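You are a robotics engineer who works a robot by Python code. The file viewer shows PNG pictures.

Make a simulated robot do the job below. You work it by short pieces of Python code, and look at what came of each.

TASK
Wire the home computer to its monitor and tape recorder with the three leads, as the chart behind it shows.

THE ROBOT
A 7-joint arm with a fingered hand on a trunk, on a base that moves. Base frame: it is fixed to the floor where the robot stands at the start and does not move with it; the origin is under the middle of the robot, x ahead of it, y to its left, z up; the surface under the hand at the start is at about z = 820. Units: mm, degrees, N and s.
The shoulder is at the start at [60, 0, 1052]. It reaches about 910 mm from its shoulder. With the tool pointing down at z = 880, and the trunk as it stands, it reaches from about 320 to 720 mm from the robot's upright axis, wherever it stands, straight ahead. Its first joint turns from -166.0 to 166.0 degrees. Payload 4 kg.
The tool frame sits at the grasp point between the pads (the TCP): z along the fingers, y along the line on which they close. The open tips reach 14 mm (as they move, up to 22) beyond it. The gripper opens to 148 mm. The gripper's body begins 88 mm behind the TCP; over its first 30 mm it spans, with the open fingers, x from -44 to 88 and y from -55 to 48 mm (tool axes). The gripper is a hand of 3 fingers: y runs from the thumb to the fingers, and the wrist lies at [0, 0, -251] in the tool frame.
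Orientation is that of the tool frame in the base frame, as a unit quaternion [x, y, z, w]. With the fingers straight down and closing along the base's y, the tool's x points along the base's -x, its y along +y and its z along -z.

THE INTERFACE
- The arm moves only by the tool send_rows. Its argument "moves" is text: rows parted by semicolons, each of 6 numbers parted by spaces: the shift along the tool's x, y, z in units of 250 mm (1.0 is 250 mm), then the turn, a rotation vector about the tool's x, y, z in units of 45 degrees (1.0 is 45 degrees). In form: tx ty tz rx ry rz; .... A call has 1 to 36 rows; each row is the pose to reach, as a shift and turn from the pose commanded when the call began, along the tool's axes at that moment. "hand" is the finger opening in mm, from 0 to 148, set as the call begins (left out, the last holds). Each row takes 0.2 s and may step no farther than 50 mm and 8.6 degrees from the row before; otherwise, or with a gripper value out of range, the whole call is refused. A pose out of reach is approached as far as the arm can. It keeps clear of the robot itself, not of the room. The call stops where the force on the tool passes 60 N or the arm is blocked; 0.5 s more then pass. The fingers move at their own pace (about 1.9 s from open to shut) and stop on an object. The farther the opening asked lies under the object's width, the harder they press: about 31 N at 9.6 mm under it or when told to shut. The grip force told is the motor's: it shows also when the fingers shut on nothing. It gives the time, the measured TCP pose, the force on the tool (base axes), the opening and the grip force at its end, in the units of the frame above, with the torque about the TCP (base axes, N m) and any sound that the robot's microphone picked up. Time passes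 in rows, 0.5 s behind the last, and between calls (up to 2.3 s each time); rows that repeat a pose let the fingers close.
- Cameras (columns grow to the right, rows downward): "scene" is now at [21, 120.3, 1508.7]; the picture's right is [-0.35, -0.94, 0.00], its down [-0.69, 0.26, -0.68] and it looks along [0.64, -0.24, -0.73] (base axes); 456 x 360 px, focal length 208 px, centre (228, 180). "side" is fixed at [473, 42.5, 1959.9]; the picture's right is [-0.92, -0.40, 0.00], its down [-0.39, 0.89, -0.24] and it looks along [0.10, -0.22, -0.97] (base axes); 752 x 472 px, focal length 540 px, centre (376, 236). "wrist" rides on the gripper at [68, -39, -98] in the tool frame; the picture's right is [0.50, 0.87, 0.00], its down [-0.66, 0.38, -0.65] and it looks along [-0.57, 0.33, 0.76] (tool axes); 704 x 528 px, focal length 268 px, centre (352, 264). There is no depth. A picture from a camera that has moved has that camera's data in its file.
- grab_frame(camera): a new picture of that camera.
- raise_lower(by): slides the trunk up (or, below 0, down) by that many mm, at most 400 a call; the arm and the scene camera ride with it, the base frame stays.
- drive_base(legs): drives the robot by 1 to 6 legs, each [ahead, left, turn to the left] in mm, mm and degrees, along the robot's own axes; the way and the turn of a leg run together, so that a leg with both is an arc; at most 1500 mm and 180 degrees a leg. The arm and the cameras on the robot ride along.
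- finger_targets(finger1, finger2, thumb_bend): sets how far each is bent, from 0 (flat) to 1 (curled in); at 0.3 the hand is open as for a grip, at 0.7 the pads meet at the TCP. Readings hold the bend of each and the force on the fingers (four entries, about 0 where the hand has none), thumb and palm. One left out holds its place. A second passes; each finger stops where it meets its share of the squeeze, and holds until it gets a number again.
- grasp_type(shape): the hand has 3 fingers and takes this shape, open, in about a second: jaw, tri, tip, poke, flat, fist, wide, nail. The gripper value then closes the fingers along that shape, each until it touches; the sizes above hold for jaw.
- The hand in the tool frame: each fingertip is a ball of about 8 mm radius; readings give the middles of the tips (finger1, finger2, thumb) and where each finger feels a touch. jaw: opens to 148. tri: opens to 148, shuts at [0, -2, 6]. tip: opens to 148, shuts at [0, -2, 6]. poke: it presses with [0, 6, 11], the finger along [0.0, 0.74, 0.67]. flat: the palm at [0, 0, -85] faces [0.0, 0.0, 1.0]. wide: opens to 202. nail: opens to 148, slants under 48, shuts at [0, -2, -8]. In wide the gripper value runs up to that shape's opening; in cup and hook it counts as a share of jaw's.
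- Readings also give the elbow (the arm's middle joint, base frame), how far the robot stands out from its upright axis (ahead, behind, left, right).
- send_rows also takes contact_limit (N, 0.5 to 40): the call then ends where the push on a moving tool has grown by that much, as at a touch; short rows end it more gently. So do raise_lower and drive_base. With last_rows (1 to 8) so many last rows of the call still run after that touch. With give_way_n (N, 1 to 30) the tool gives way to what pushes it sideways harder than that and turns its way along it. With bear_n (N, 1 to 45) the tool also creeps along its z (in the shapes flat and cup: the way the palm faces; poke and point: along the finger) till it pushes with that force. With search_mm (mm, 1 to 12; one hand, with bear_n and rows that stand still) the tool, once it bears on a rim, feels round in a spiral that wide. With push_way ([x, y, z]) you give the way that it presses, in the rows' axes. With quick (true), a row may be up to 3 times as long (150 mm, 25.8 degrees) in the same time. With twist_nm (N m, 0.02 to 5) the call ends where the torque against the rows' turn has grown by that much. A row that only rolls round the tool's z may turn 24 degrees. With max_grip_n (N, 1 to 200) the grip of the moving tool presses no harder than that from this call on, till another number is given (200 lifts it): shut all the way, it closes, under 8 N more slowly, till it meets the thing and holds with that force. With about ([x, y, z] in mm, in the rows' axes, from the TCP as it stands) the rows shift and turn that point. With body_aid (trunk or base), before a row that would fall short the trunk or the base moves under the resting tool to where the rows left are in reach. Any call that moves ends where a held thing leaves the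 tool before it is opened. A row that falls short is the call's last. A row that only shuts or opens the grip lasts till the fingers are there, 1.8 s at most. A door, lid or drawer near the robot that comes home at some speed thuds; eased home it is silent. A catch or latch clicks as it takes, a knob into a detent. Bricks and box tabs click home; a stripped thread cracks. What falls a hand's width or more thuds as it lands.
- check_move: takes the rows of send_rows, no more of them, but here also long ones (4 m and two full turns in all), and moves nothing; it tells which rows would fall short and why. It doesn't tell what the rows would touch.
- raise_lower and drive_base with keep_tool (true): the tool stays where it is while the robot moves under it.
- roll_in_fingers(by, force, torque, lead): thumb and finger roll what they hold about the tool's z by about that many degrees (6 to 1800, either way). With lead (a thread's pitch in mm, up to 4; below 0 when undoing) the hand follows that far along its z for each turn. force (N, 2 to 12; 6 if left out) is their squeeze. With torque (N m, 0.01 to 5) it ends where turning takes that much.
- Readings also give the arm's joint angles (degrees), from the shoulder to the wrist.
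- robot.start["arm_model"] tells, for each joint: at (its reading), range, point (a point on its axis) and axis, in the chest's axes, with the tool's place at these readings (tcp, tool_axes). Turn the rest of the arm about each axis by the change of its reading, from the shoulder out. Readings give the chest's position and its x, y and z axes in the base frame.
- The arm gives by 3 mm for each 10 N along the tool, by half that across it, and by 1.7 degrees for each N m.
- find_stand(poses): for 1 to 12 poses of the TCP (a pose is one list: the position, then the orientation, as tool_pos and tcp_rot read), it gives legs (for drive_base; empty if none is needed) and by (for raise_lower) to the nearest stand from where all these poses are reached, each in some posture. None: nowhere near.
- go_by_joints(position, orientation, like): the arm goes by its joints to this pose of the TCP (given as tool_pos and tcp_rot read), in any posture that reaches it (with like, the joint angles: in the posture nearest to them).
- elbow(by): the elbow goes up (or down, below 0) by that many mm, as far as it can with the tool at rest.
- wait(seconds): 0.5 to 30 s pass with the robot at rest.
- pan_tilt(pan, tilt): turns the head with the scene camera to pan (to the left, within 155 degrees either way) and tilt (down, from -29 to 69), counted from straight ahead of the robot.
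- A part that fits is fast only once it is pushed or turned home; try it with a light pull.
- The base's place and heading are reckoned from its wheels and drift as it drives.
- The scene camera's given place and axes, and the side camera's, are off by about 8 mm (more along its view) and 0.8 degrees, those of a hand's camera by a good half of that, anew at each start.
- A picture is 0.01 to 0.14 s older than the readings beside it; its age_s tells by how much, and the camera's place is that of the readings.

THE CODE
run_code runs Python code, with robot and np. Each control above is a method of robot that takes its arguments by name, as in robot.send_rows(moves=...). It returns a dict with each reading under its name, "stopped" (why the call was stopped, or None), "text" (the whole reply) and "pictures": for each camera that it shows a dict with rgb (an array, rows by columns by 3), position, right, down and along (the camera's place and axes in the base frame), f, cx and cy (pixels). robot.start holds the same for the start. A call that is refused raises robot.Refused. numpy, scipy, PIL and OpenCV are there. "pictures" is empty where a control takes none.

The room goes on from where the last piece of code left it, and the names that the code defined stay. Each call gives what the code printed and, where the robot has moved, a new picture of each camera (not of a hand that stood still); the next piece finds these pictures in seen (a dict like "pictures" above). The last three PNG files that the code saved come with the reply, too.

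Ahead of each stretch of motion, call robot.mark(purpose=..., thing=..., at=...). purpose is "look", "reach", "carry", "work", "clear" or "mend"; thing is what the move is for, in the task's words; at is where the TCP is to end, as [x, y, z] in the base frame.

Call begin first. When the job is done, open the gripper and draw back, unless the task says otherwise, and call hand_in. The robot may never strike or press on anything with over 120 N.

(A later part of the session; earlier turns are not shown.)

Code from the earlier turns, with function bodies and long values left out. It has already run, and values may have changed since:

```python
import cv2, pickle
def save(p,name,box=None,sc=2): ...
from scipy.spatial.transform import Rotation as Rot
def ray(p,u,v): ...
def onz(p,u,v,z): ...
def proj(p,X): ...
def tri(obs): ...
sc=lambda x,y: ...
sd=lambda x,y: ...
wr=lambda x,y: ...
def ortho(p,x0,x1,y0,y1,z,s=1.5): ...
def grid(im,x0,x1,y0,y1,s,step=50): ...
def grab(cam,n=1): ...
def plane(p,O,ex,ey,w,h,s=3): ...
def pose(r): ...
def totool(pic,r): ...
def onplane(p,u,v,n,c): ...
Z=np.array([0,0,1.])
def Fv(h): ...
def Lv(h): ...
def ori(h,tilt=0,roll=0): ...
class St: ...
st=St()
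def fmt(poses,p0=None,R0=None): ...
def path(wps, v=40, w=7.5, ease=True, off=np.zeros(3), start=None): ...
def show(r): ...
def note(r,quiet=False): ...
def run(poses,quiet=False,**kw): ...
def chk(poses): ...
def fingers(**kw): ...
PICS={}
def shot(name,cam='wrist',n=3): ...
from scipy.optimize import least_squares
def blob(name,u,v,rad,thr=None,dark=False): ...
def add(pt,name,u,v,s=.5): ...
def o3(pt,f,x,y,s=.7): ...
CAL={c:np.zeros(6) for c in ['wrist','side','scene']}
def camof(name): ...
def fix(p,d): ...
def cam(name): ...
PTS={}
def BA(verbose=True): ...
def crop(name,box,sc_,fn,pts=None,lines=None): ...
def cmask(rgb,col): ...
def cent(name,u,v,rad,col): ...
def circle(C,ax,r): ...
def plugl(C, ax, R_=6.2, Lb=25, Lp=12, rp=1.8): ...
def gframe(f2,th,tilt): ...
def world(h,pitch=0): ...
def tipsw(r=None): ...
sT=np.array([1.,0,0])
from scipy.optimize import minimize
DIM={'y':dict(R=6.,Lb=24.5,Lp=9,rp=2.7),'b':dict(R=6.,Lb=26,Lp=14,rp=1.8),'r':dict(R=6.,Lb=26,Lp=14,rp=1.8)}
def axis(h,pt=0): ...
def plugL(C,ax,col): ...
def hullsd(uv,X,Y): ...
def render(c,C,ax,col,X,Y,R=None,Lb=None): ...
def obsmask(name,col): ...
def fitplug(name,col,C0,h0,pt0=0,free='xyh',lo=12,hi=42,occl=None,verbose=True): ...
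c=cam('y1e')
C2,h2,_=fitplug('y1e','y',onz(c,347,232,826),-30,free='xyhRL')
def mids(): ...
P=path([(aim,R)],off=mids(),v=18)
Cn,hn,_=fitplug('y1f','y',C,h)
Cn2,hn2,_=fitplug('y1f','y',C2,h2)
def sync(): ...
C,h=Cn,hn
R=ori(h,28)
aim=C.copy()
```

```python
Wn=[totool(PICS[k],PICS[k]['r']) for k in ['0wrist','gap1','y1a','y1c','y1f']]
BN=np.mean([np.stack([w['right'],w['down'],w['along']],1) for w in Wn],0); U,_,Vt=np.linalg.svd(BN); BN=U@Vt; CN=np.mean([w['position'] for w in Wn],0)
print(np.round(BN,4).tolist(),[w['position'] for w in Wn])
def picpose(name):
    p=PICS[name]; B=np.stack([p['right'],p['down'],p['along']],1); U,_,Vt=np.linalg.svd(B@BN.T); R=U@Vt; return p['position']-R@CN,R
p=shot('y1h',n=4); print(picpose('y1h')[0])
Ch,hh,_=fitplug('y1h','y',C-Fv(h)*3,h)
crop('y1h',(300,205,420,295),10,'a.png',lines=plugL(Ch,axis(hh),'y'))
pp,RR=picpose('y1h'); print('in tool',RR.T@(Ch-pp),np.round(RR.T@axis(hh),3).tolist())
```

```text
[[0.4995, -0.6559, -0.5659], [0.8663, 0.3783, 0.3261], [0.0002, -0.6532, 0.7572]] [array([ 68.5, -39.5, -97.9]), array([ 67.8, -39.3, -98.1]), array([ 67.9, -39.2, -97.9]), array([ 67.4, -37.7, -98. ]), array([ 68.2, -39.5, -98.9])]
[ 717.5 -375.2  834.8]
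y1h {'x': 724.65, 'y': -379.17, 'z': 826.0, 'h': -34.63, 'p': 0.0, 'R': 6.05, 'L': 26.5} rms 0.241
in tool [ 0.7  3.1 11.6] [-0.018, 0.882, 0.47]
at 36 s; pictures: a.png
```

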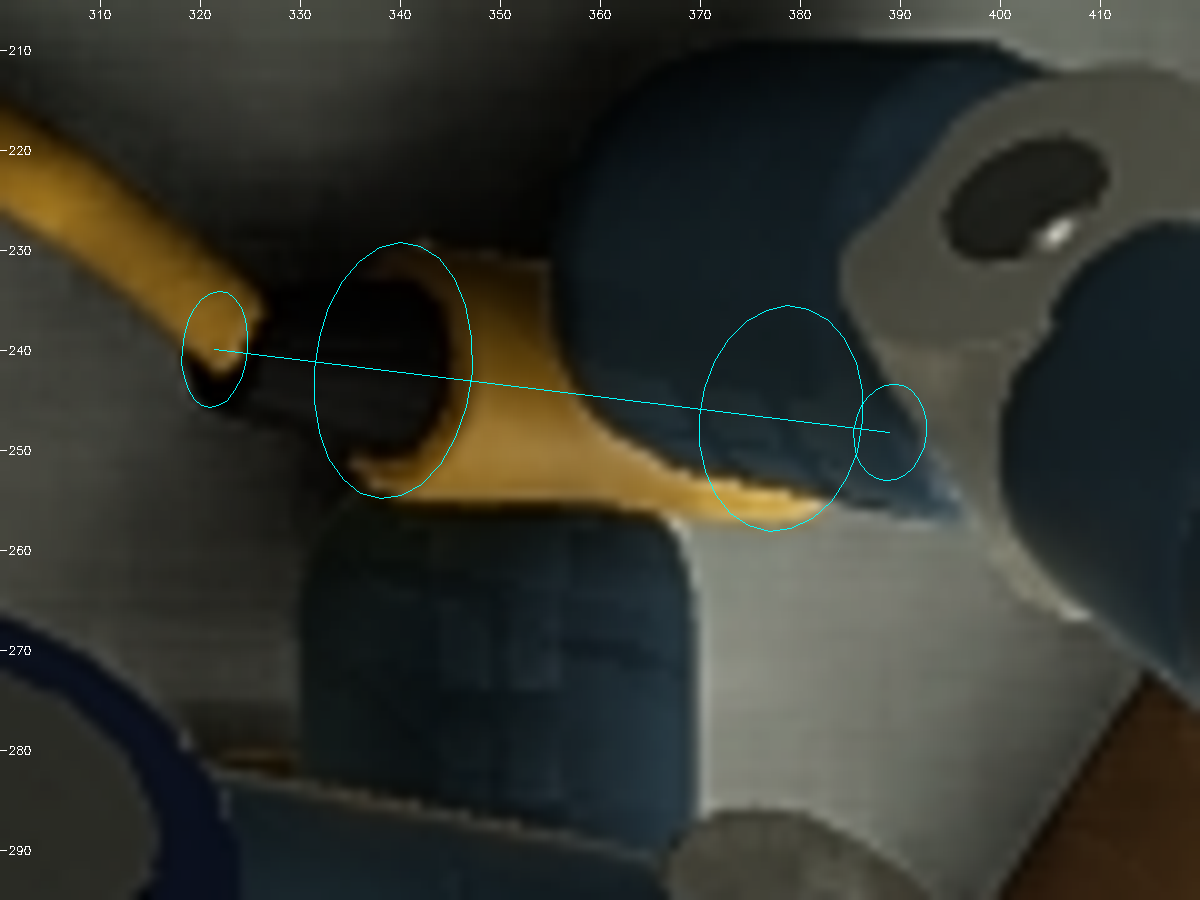

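```python
def setgrip(name,Cw,h,pt=0):
    pp,RR=picpose(name); st.gC=RR.T@(Cw-pp); a=RR.T@axis(h,pt); s=sT-(sT@a)*a; s/=np.linalg.norm(s); st.G=np.stack([a,s,np.cross(a,s)],1)
def gR(h,pt=0): return world(h,pt)@st.G.T
setgrip('y1h',Ch,hh)
shot('s2side','side',4); s2=cam('s2side'); s0=cam('0side')
# the computer's shift, from its top in the side pictures
def topshift(n0,n1,z,box,init):
    x0,x1,y0,y1=box; xs,ys=np.meshgrid(np.arange(x0,x1,2.),np.arange(y0,y1,2.)); cen=np.array([(x0+x1)/2,(y0+y1)/2])
    def samp(n,X,Y):
        uv=proj(cam(n),np.stack([X,Y,np.full_like(X,z)],-1)).astype(np.float32)-.5
        a=cv2.remap(cv2.GaussianBlur(PICS[n]['rgb'].astype(np.float32).mean(2),(0,0),.8),uv[...,0],uv[...,1],cv2.INTER_CUBIC); return (a-a.mean())/a.std()
    ref=samp(n0,xs,ys)
    def f(t):
        c,s=np.cos(np.radians(t[2])),np.sin(np.radians(t[2])); dx,dy=xs-cen[0],ys-cen[1]
        return np.mean((samp(n1,cen[0]+c*dx-s*dy+t[0],cen[1]+s*dx+c*dy+t[1])-ref)**2)
    best=min(((f([init[0]+a,init[1]+b,init[2]+c]),(init[0]+a,init[1]+b,init[2]+c)) for a in range(-9,10,3) for b in range(-9,10,3) for c in (-4,-2,0,2,4)))
    s=minimize(f,best[1],method='Nelder-Mead',options=dict(initial_simplex=np.array(best[1])+np.vstack([np.zeros(3),np.eye(3)])))
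    t=s.x; Rz=Rot.from_rotvec([0,0,np.radians(t[2])]).as_matrix(); c3=np.r_[cen,0]
    print('shift',t,'err',round(s.fun,3)); return lambda X:Rz@(np.array(X)-c3)+c3+[t[0],t[1],0],t[2]
Tc,dhc=topshift('0side','s2side',880,(470,620,-120,80),(-36,10,0))
Tr,dhr=topshift('0side','s2side',881,(700,800,-170,20),(21,-5,0))
for k in ['tapeout','tapein','c3','c4']: print(k,Tc(PTS[k]))
print('centre',Tc([538,-49,0])-[538,-49,0],'corner',Tc([391,-190,0]),Tc([499,148,0]))
for k in ['ear','aux']: print(k,Tr(PTS[k]))
hc=-17.9+dhc; c4=Tc(PTS['c4']); c3=Tc(PTS['c3'])
for back,up,left in [(60,40,0),(55,55,0),(70,30,0),(50,50,-20)]:
    Cc=c4-Fv(hc)*back+Z*up+Lv(hc)*left; R=gR(hc); pp=Cc-R@st.gC
    cc=fix(dict(position=pp+R@CN,right=R@BN[:,0],down=R@BN[:,1],along=R@BN[:,2],f=267.7,cx=352,cy=264),CAL['wrist'])
    print(back,up,left,proj(cc,[c4,c4+Z*16+Lv(hc)*27,c4+Z*16-Lv(hc)*27,c3,c3+Z*16]).round().tolist())
```

```text
shift [-35.6   9.1  -1.3] err 0.023
shift [16.  -1.7  1.8] err 0.006
tapeout [ 365.1 -121.6  844.8]
tapein [392.6 -41.4 845. ]
c3 [419.9  37.2 846.6]
c4 [445.6 108.8 844.2]
centre [-36.3   9.3   0. ] corner [ 351.5 -177.3    0. ] [467.2 158.1   0. ]
ear [ 674.3 -145.6  843.4]
aux [686.2 -78.  848.3]
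60 40 0 [[397.0, 213.0], [435.0, 197.0], [386.0, 254.0], [345.0, 280.0], [353.0, 295.0]]
55 55 0 [[383.0, 198.0], [418.0, 181.0], [372.0, 239.0], [334.0, 267.0], [341.0, 281.0]]
70 30 0 [[413.0, 224.0], [452.0, 210.0], [401.0, 264.0], [358.0, 289.0], [366.0, 304.0]]
50 50 -20 [[398.0, 178.0], [439.0, 156.0], [386.0, 223.0], [343.0, 256.0], [351.0, 271.0]]
at 36 s; pictures: none, as the robot has not moved
```

```python
sync()
robot.mark(purpose='carry',thing='first plug of the yellow lead, to VIDEO on the computer',at=(c4-Fv(hc)*20).tolist())
run(path([(Ch+Z*32-Fv(hh)*10,st.R)],off=st.gC,v=10))
def held(name,col,n=3,fn='a.png',fit=None,box=(300,205,420,295)):
    shot(name,n=n); pp,RR=picpose(name); Cw=pp+RR@st.gC; a=RR@st.G[:,0]; h=np.degrees(np.arctan2(a[1],a[0])); pt=np.degrees(np.arcsin(a[2]))
    print('expected',Cw,round(h,1),round(pt,1))
    crop(name,box,10,fn,lines=plugL(Cw,a,col)); return Cw,h,pt
held('y1i','y');
```

```text
t 37.3 stopped: stopped in row 5: the held thing left the tool; the commanded pose is now the measured one | pos [713.3, -372.2, 845.8] F [0.0, 0.3, 1.0] T [0.0, 0.0, -0.02] 
  bend [0.71, 0.71, 1.0] ff [0.0, 0.0, 0.0, 0.0, 0.1, 0.0] tips [[5.3, 0.4, 4.4], [-5.7, 2.5, 4.0], [1.0, 27.8, -38.3]] w 35.6 gf 0.0 
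  q [13.4, 72.2, -44.2, 46.2, 51.1, 46.6, -15.3] elbow [374.2, -100.7, 1133.6] chest [-0.0, -1.3, 1054.3]
  >> joints allow a turn about the tool's z of: [190.0, -180.0]
  >> stopped in row 5: the held thing left the tool; the commanded pose is now the measured one
  meas-cmd [0. 0. 0.] [0. 0. 0.]
expected [ 719.4 -375.3  836.4] -34.6 -0.2
at 37 s; pictures: scene, wrist, side, a.png
```

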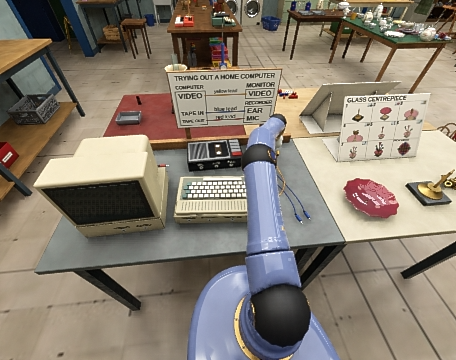

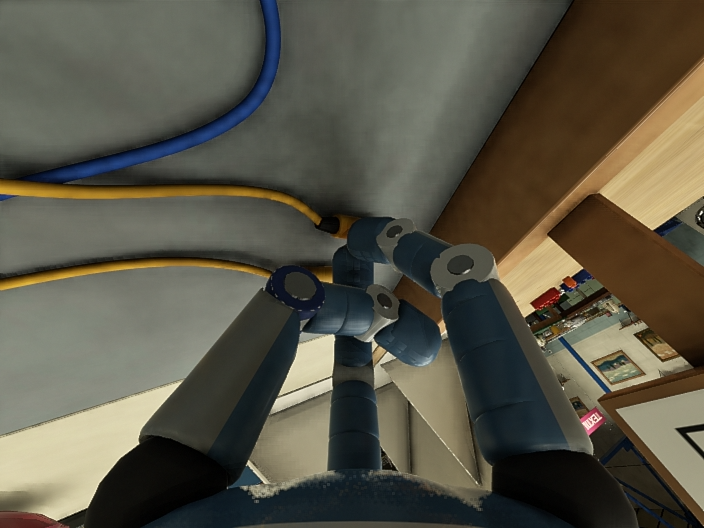

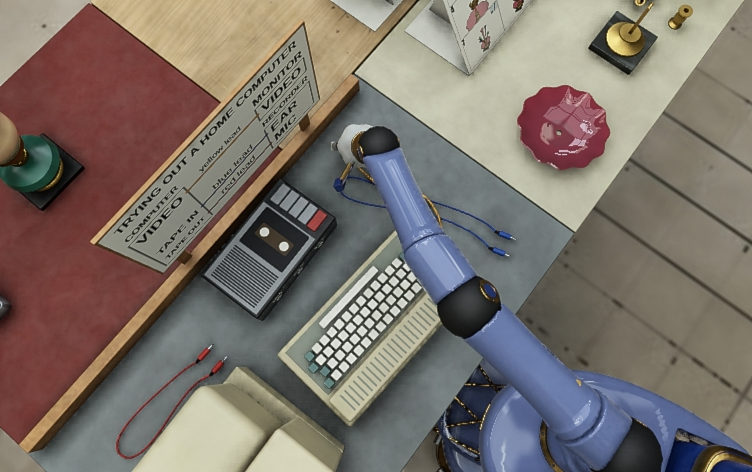

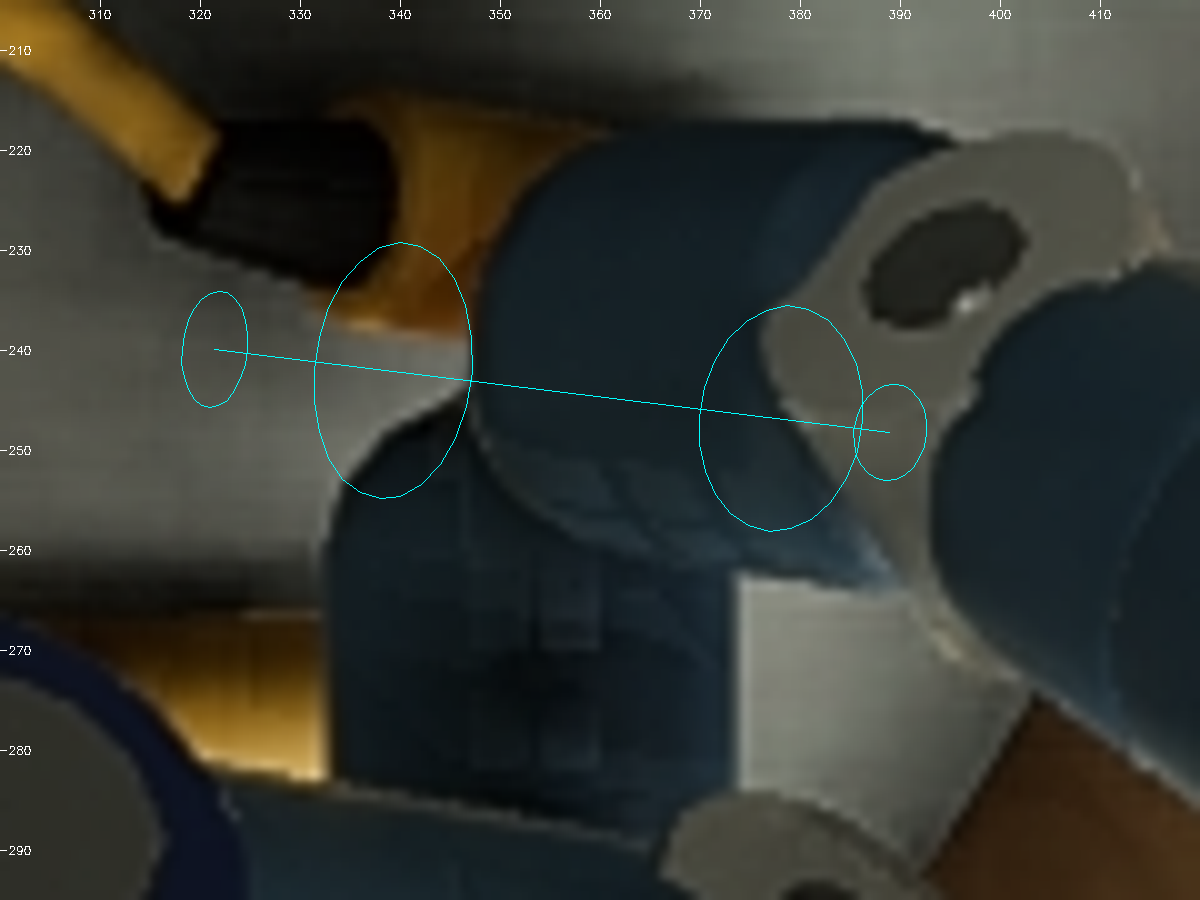

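```python
sync(); R=st.R.copy()
P=path([(st.p-R[:,2]*72,R)],v=30)
robot.mark(purpose='mend',thing='first plug of the yellow lead',at=P[-1][0].tolist())
run(P,quiet=True)
note(robot.grasp_type(shape='nail'))
sync()
run(path([(st.p+R[:,2]*18,R)],v=2.2,ease=False),hand=28)
p=shot('n1',n=1); save(p,'a.png',(130,150,580,400),3)
```

```text
t 39.6 stopped: None | pos [684.8, -353.8, 909.8] F [-0.7, 0.0, -0.1] T [0.01, 0.0, -0.01] 
  bend [0.31, 0.31, 0.33] ff [0.0, 0.1, 0.1, 0.0, 0.0, 0.0] tips [[69.4, 40.5, 7.7], [-69.5, 39.8, 6.7], [0.6, -77.4, 7.5]] w 137.6 gf 0.1 
  q [8.2, 60.1, -44.6, 60.8, 49.0, 46.2, -19.4] elbow [356.0, -68.9, 1198.9] chest [0.1, -1.4, 1054.3]
t 42.2 stopped: None | pos [692.4, -358.1, 893.6] F [-0.4, -0.4, -0.4] T [0.03, 0.03, 0.01] 
  bend [0.68, 0.68, 0.55] ff [0.1, 0.1, 0.0, 0.0, 0.1, 0.0] tips [[19.1, 10.9, -8.9], [-18.4, 11.3, -8.1], [0.2, -23.7, -8.4]] w 30.5 gf 2.0 
  q [9.6, 62.9, -43.9, 57.6, 49.2, 45.9, -18.5] elbow [360.3, -79.3, 1183.9] chest [0.1, -1.4, 1054.3]
  >> joints allow a turn about the tool's z of: [190.0, -200.0]
  meas-cmd [ 0.6  0.3 -0.3] [0. 0. 0.]
at 42 s; pictures: scene, wrist, side, a.png
```

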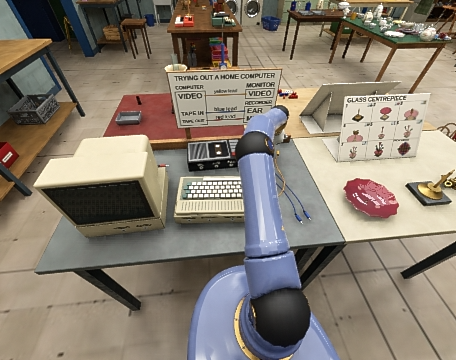

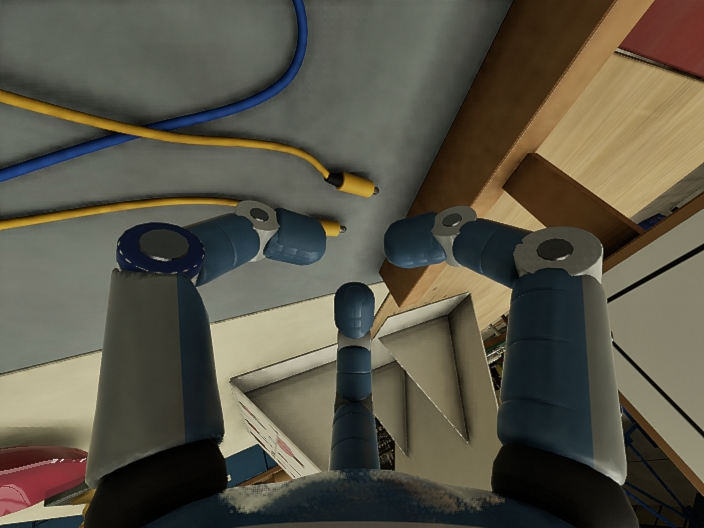

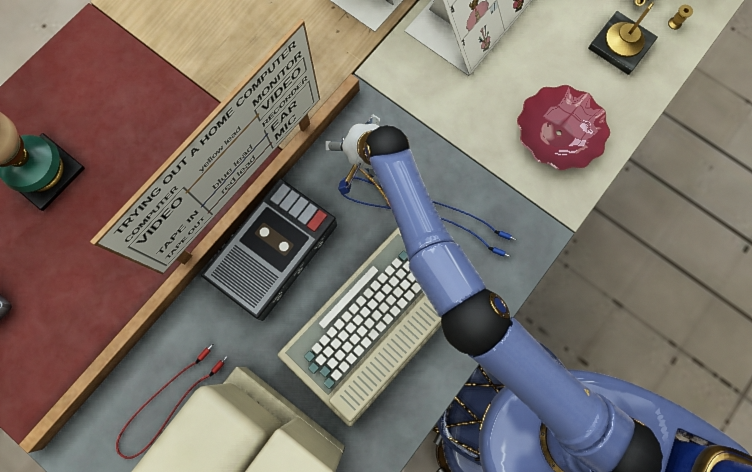

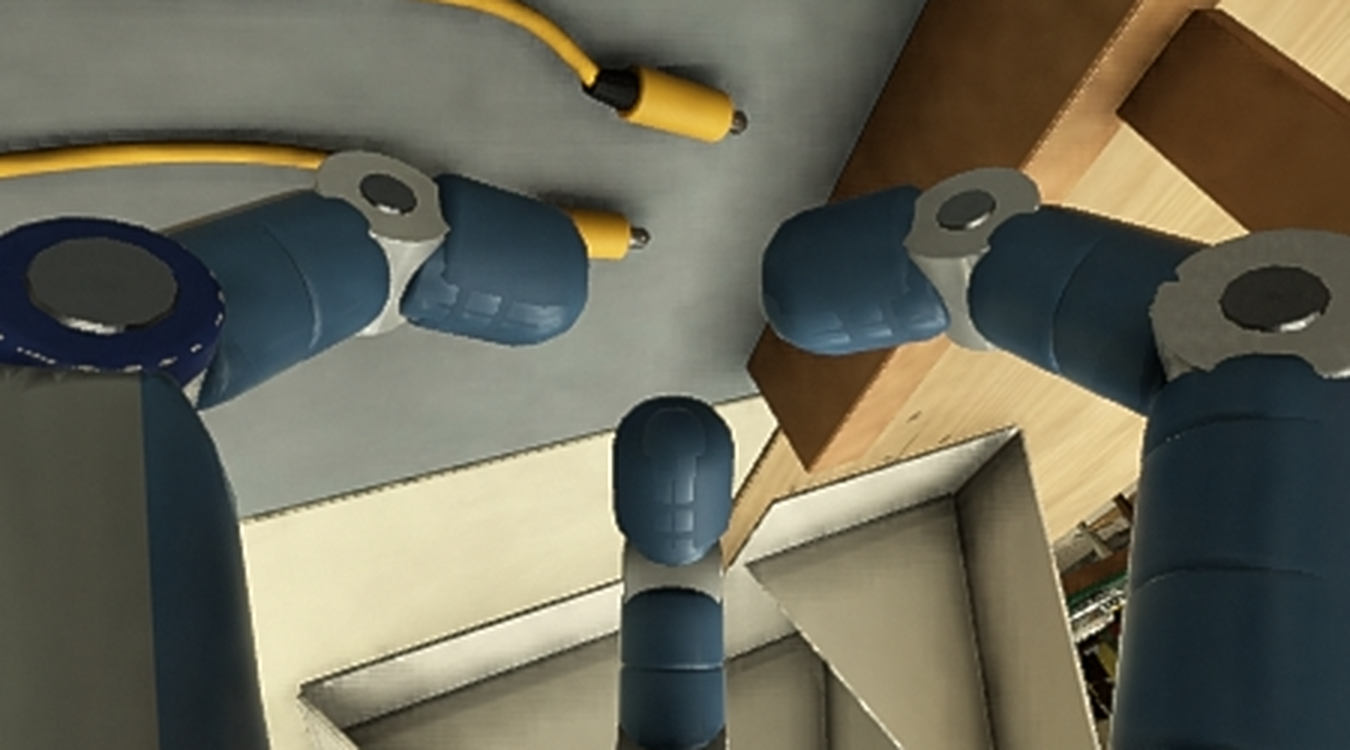

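```python
robot.mark(purpose='reach',thing='first plug of the yellow lead',at=[716,-374,822])
fingers(thumb_bend=1.0)
p=shot('n2',n=1); save(p,'a.png',(130,150,580,400),3)
c=cam('n1'); C,h,_=fitplug('n1','y',onz(c,358,185,826),-35)
```

```text
t 43.4 stopped: None | pos [692.5, -358.1, 893.6] F [0.6, 0.4, -0.1] T [0.01, 0.01, 0.0] 
  bend [0.69, 0.69, 1.0] ff [0.0, 0.0, 0.0, 0.0, 0.0, 0.0] tips [[17.5, 10.1, -8.7], [-17.2, 10.3, -8.8], [0.3, 27.3, -38.5]] w 23.8 gf 0.1 
  q [9.6, 62.9, -43.9, 57.6, 49.2, 45.9, -18.5] elbow [360.3, -79.3, 1183.9] chest [0.1, -1.4, 1054.3]
  >> mean force: [0.04, -0.12, 0.28]
n1 {'x': 723.24, 'y': -377.72, 'z': 826.0, 'h': -33.0, 'p': 0.0, 'R': 6.05, 'L': 26.5} rms 0.162
at 43 s; pictures: scene, wrist, side, a.png
```

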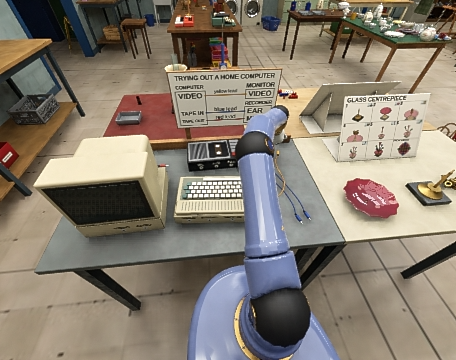

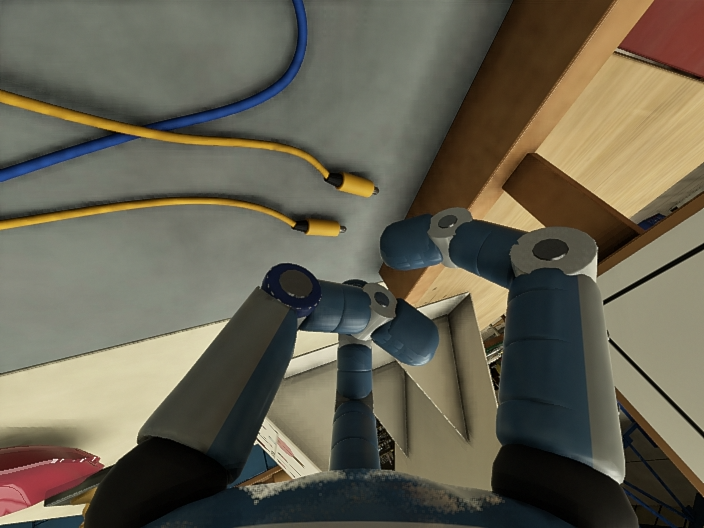

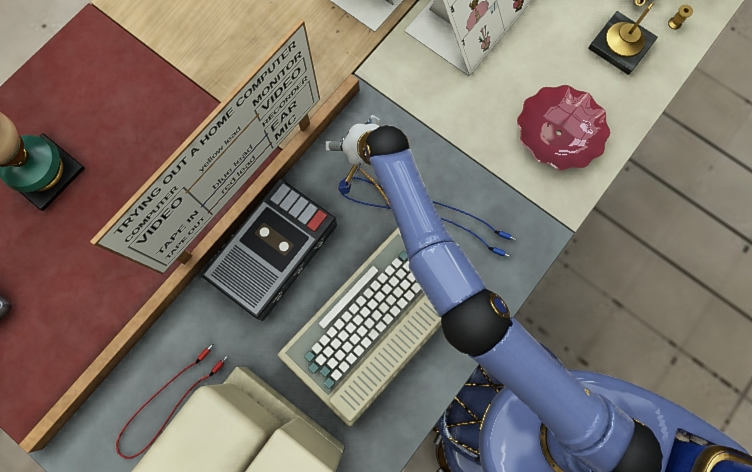

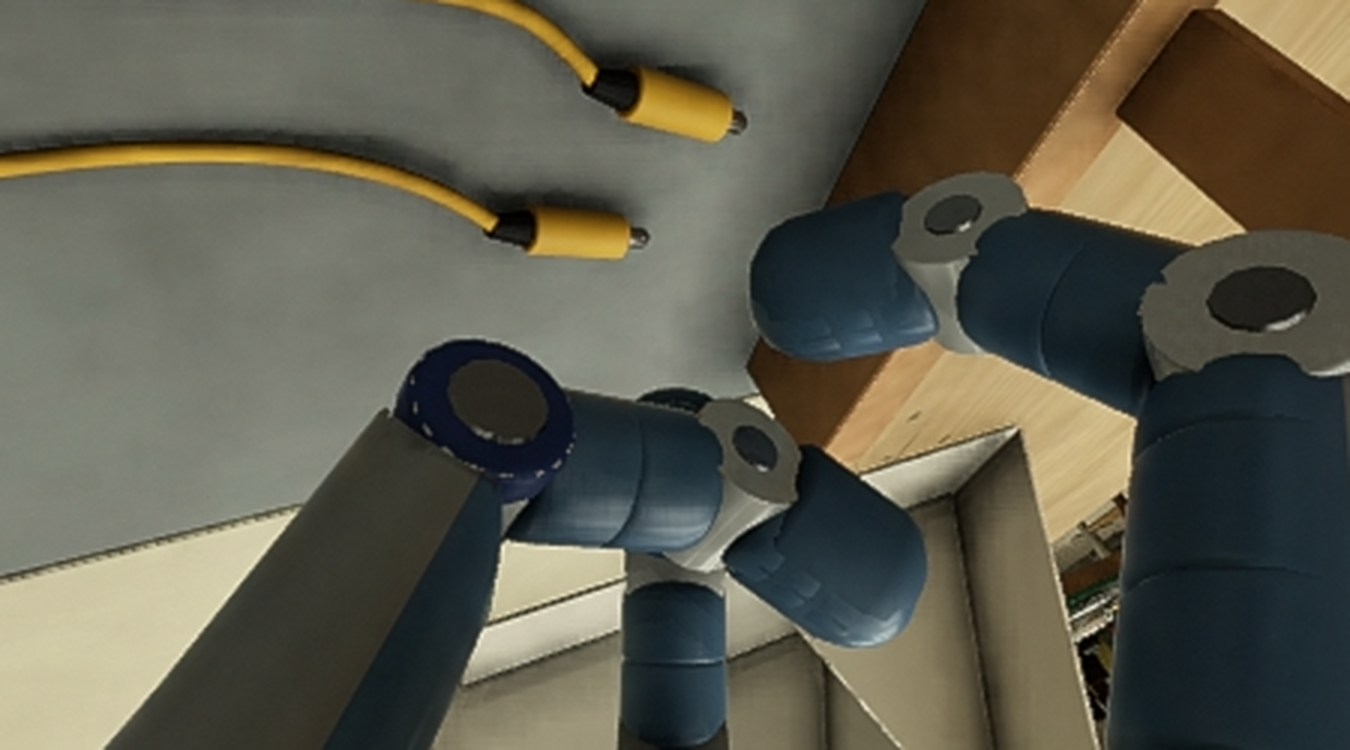

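```python
sync(); R=ori(h,28); aim=C-Fv(h)*3.7; aim[2]=842
run(path([(aim,R)],off=mids(),v=18),quiet=True); print(tipsw())
shot('y1j',n=1); C,h,_=fitplug('y1j','y',C,h)
sync(); R=ori(h,28); aim=C-Fv(h)*3.7; aim[2]=826
r=run(path([(aim+Z*7,R),(aim,R)],off=mids(),v=2.5,ease=False),contact_limit=2.5)
print(tipsw())
p=shot('y1k',n=1); crop('y1k',(290,205,450,325),8,'a.png',lines=plugL(C,axis(h),'y'),pts=list(tipsw()));
```

```text
[[ 728.2 -361.5  841.9]
 [ 709.4 -390.6  842.1]
 [ 720.9 -376.7  875.7]]
y1j {'x': 722.69, 'y': -376.94, 'z': 826.0, 'h': -34.39, 'p': 0.0, 'R': 6.05, 'L': 26.5} rms 0.198
t 47.2 stopped: stopped in row 7: the force on the tool changed by as much as was asked; the commanded pose now lies on the row's line, as far along as the tool got | pos [717.3, -372.4, 816.2] F [0.5, -0.6, 1.5] T [-0.01, -0.03, 0.01] 
  bend [0.69, 0.7, 1.0] ff [0.2, 1.2, 0.0, 0.0, 0.0, 0.0] tips [[17.5, 10.1, -8.7], [-17.2, 10.3, -8.8], [0.7, 27.9, -37.5]] w 23.4 gf 1.0 
  q [14.4, 74.9, -41.7, 44.6, 49.3, 43.8, -13.5] elbow [376.1, -105.4, 1117.1] chest [0.1, -1.4, 1054.3]
  >> touch: [-, [-15.3, 4.4, -2.2], -]
  >> joints allow a turn about the tool's z of: [190.0, -180.0]
  >> stopped in row 7: the force on the tool changed by as much as was asked; the commanded pose now lies on the row's line, as far along as the tool got
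  meas-cmd [0. 0. 0.] [0. 0. 0.]
[[ 731.1 -360.6  828.6]
 [ 711.7 -389.4  828.8]
 [ 723.4 -375.8  862.4]]
at 47 s; pictures: scene, wrist, side, a.png
```

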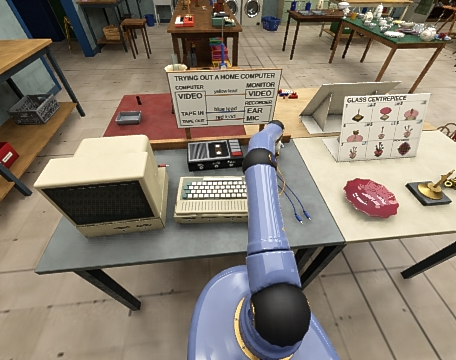

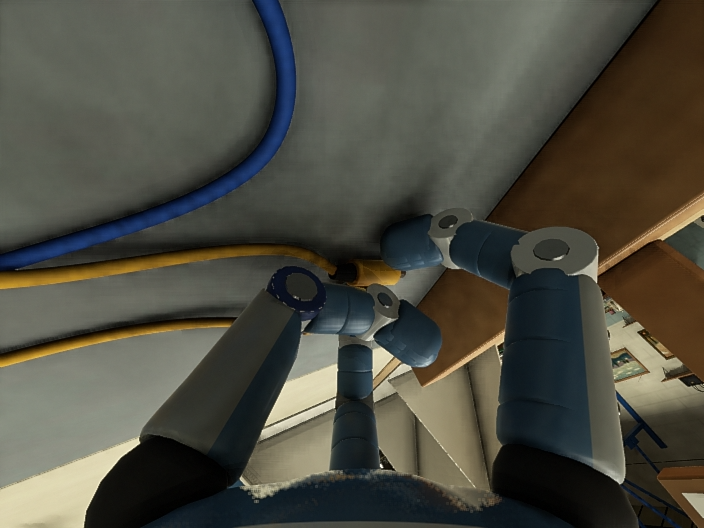

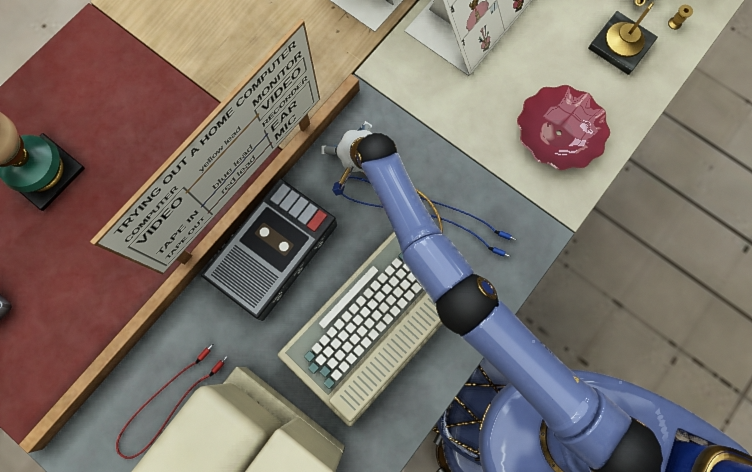

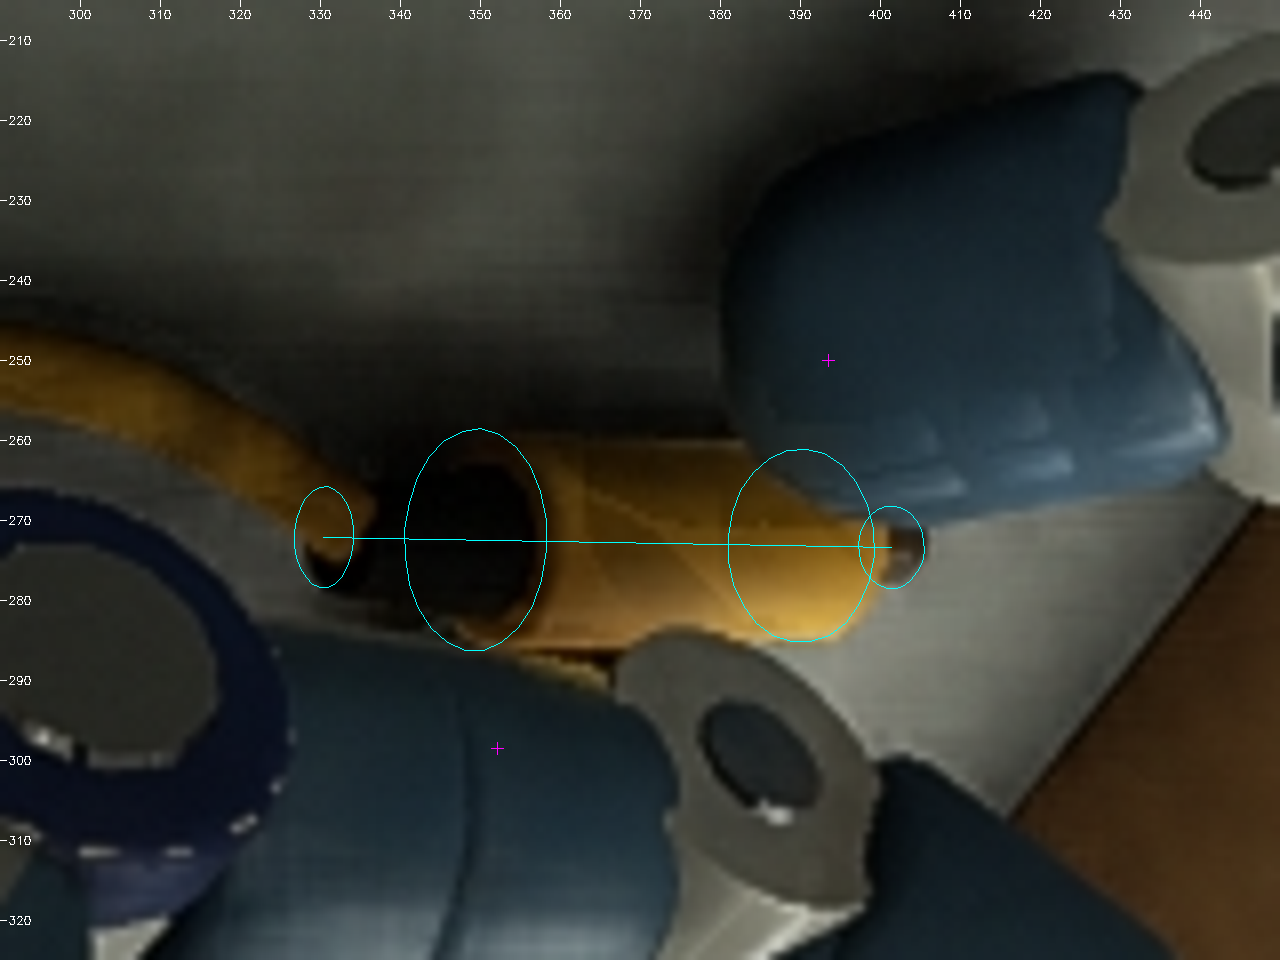

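```python
sync()
r=run([(st.p-Fv(h)*1.2-Z*1.0,st.R)],hand=0,max_grip_n=20)
if min(r['finger forces'][:2])<3: r=run([(st.p-Z*.3,st.R)])
fingers(thumb_bend=1.0)
print(tipsw())
p=shot('y1l',n=1); crop('y1l',(290,205,450,325),8,'a.png',lines=plugL(C,axis(h),'y'),pts=list(tipsw()));
```

```text
t 48.0 stopped: None | pos [716.5, -372.1, 821.5] F [3.4, -1.3, 10.8] T [0.01, 0.04, 0.03] 
  bend [0.72, 0.7, 0.86] ff [0.0, 0.2, 0.1, 0.0, 8.7, 0.0] tips [[12.2, 6.9, -8.0], [-16.0, 8.9, -7.1], [1.2, 8.1, -16.9]] w 1.1 gf 0.0 
  q [14.0, 74.2, -41.6, 45.5, 49.4, 43.5, -13.8] elbow [375.9, -103.9, 1119.2] chest [-0.3, -0.3, 1055.1]
  >> touch: [-, -, [-1.6, 3.8, -10.0]]
  >> joints allow a turn about the tool's z of: [190.0, -190.0]
  meas-cmd [ 0.2 -0.4  6.3] [-0.2 -0.1 -0.1]
t 48.7 stopped: None | pos [716.1, -371.0, 823.0] F [1.9, -0.2, 14.8] T [0.03, 0.04, 0.01] 
  bend [0.72, 0.7, 0.85] ff [11.2, 0.0, 0.1, 0.0, 11.8, 0.1] tips [[10.1, 4.4, -5.3], [-16.0, 8.9, -7.1], [0.5, 7.0, -15.3]] w 0.2 gf 0.0 
  q [14.1, 74.2, -41.7, 45.3, 49.3, 43.6, -13.8] elbow [378.3, -103.3, 1120.4] chest [-0.7, -0.2, 1055.1]
  >> touch: [[7.5, 1.7, -3.1], -, [-0.3, 4.0, -9.1]]
  >> joints allow a turn about the tool's z of: [190.0, -190.0]
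  meas-cmd [-0.2  0.7  8.1] [-0.2 -0.3 -0. ]
t 49.6 stopped: None | pos [716.1, -369.1, 821.5] F [2.4, 1.1, 10.3] T [0.02, -0.04, -0.01] 
  bend [0.74, 0.68, 0.89] ff [11.5, 1.7, 0.0, 0.1, 0.0, 0.0] tips [[5.6, 4.7, -6.7], [-18.7, 10.3, -6.7], [0.4, 19.5, -27.5]] w 11.1 gf 6.7 
  q [13.8, 74.2, -41.8, 45.5, 49.3, 43.7, -13.3] elbow [374.6, -104.1, 1119.5] chest [-0.3, -0.3, 1055.0]
  >> mean force: [2.77, 1.8, 11.66]
  >> touch: [[2.7, 0.9, 1.3], [-11.9, 10.2, -1.6], -]
[[ 720.1 -365.1  829.6]
 [ 710.4 -387.9  832.2]
 [ 719.7 -371.3  854.9]]
at 50 s; pictures: scene, wrist, side, a.png
```

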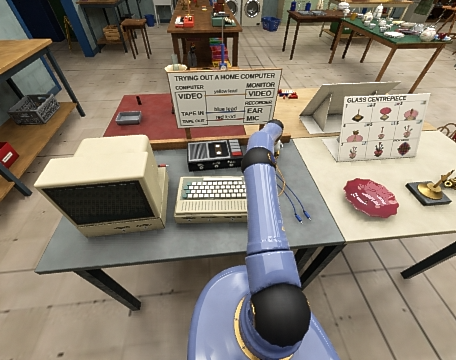

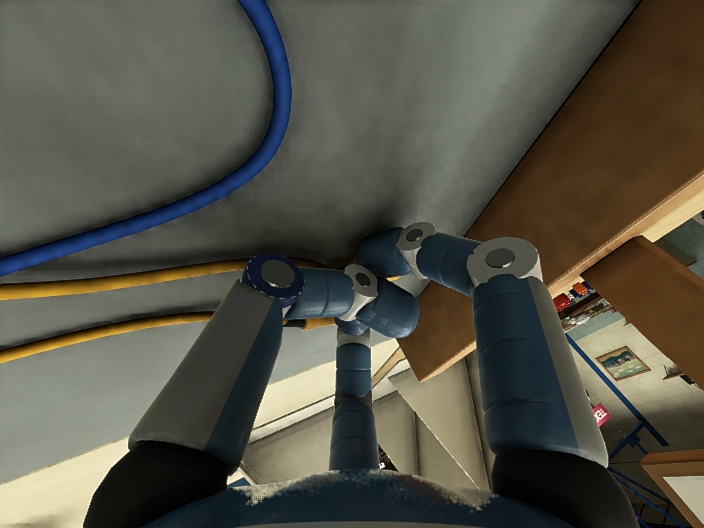

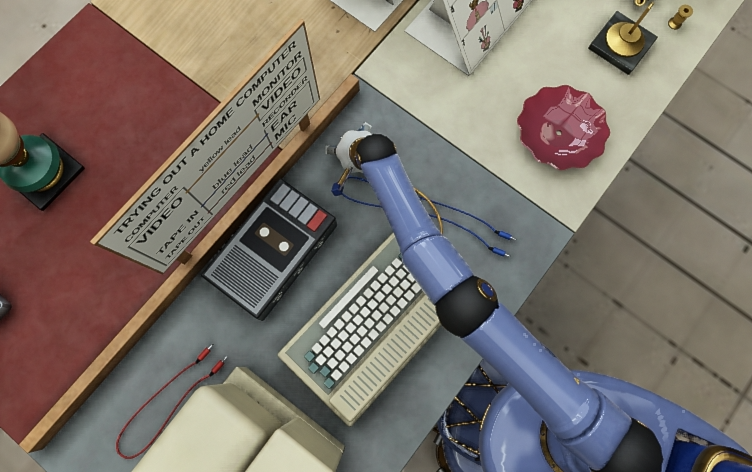

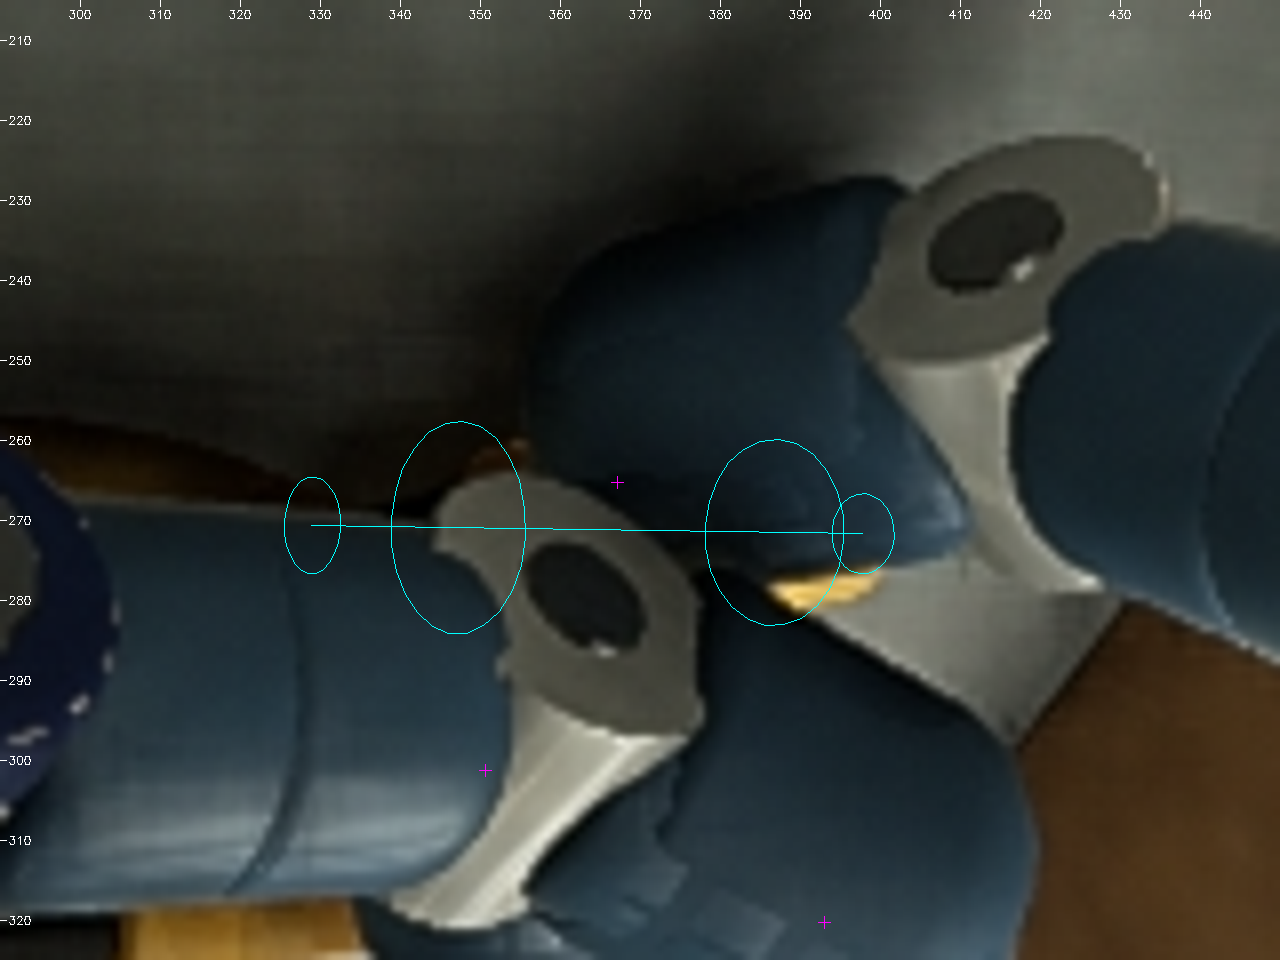

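```python
robot.mark(purpose='mend',thing='first plug of the yellow lead',at=(st.p+Z*36).tolist())
run(path([(st.p+Z*36,st.R)],v=8))
print(tipsw())
p=shot('y1m',n=1); crop('y1m',(270,170,470,330),6,'a.png',lines=plugL(C,axis(h),'y'),pts=list(tipsw()));
```

```text
t 51.5 stopped: None | pos [717.2, -372.4, 850.9] F [0.1, 0.5, 0.3] T [0.01, -0.02, -0.04] 
  bend [0.74, 0.69, 0.94] ff [0.1, 0.0, 0.1, 0.0, 0.0, 0.0] tips [[4.5, 3.2, -7.4], [-16.6, 10.8, -8.0], [0.4, 19.5, -27.5]] w 13.2 gf 0.2 
  q [13.9, 71.7, -42.5, 44.9, 47.7, 46.8, -12.1] elbow [370.9, -102.0, 1135.6] chest [0.7, 0.6, 1055.6]
  >> joints allow a turn about the tool's z of: [190.0, -180.0]
  meas-cmd [ 0.9 -0.7 -0. ] [ 0.1  0.2 -0.3]
[[ 719.2 -368.3  858.9]
 [ 712.6 -389.4  863. ]
 [ 721.1 -374.6  884.3]]
at 51 s; pictures: scene, wrist, side, a.png
```

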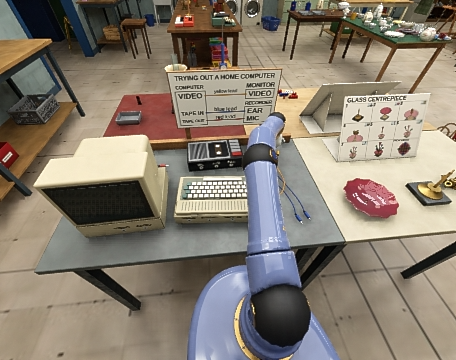

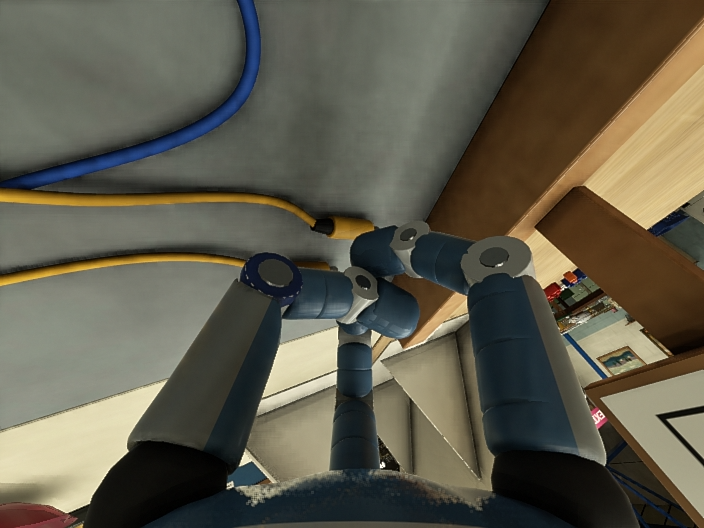

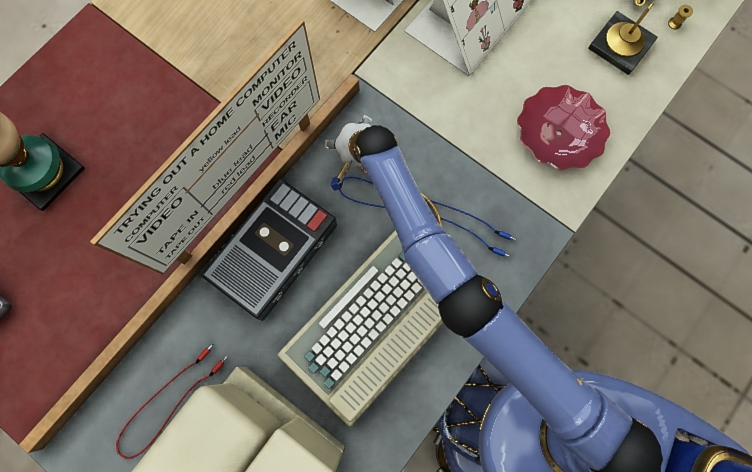

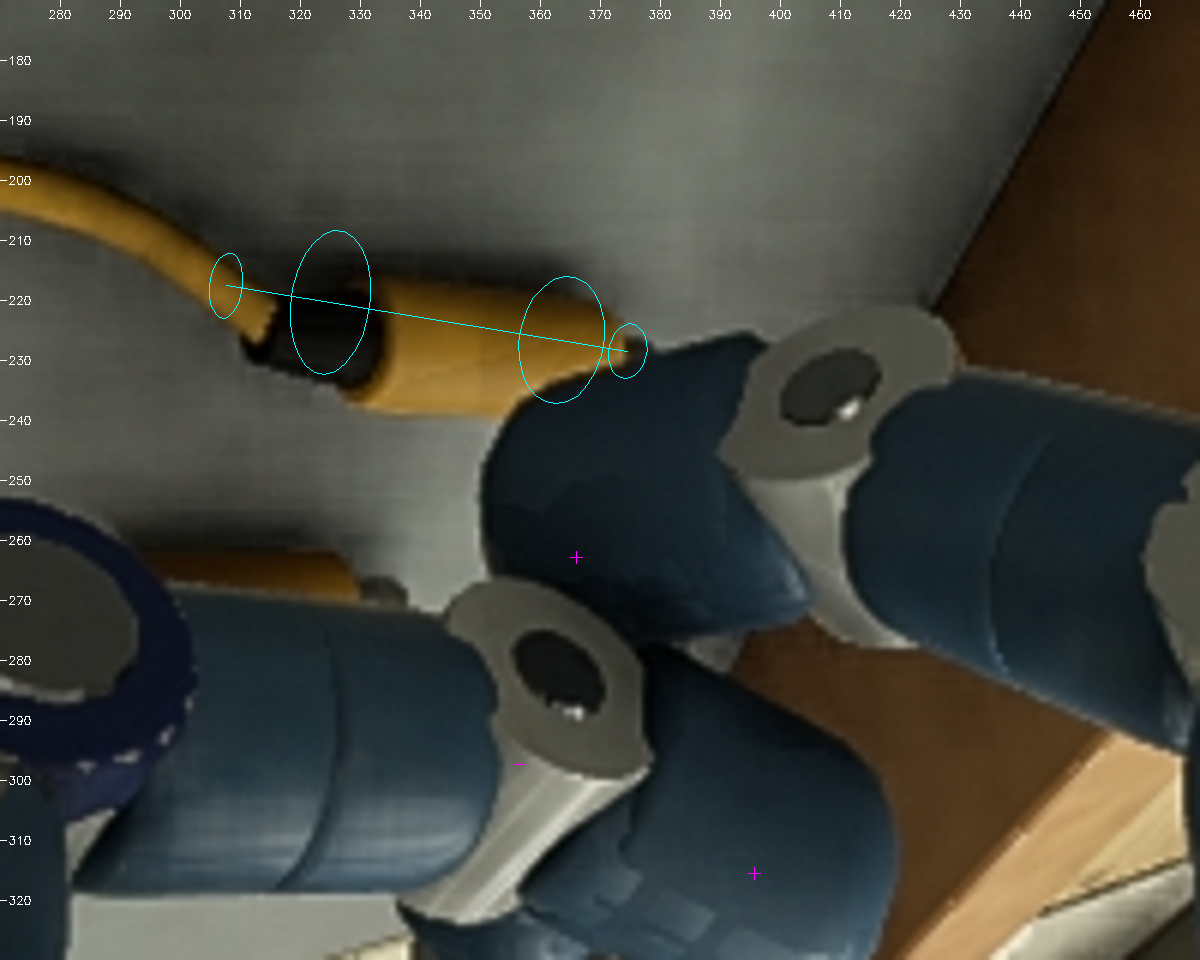

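```python
s0=cam('0side'); w0=cam('0wrist')
# outline of the chest in the side picture
out=[(420+x/4,160+y/4) for x,y in [(240,1150),(240,1090),(262,1000),(310,925),(380,872),(470,843),(560,838),(680,850),(850,905),(1000,975)]]
L=[[onz(s0,u,v,z) for u,v in out] for z in (700,750,800,850)]
crop('0wrist',(380,0,704,300),4,'a.png',lines=L)
crop('0scene',(170,240,360,360),6,'b.png',lines=L)
for l in L: print(np.array(l)[:6].round().tolist())
print('table edge',[onz(s0,u,v,820) for u,v in [(402,471),(490,347),(573,232)]])
```

```text
[[186.0, 103.0, 700.0], [197.0, 74.0, 700.0], [203.0, 25.0, 700.0], [193.0, -24.0, 700.0], [167.0, -67.0, 700.0], [126.0, -102.0, 700.0]]
[[197.0, 100.0, 750.0], [208.0, 72.0, 750.0], [214.0, 25.0, 750.0], [204.0, -21.0, 750.0], [179.0, -62.0, 750.0], [140.0, -97.0, 750.0]]
[[209.0, 98.0, 800.0], [219.0, 71.0, 800.0], [225.0, 26.0, 800.0], [215.0, -19.0, 800.0], [191.0, -58.0, 800.0], [153.0, -91.0, 800.0]]
[[220.0, 95.0, 850.0], [230.0, 70.0, 850.0], [235.0, 27.0, 850.0], [226.0, -16.0, 850.0], [203.0, -54.0, 850.0], [167.0, -85.0, 850.0]]
table edge [array([337.9, 199.2, 820. ]), array([265.1, -93.8, 820. ]), array([ 187.4, -396.7,  820. ])]
at 51 s; pictures: a.png, b.png
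```

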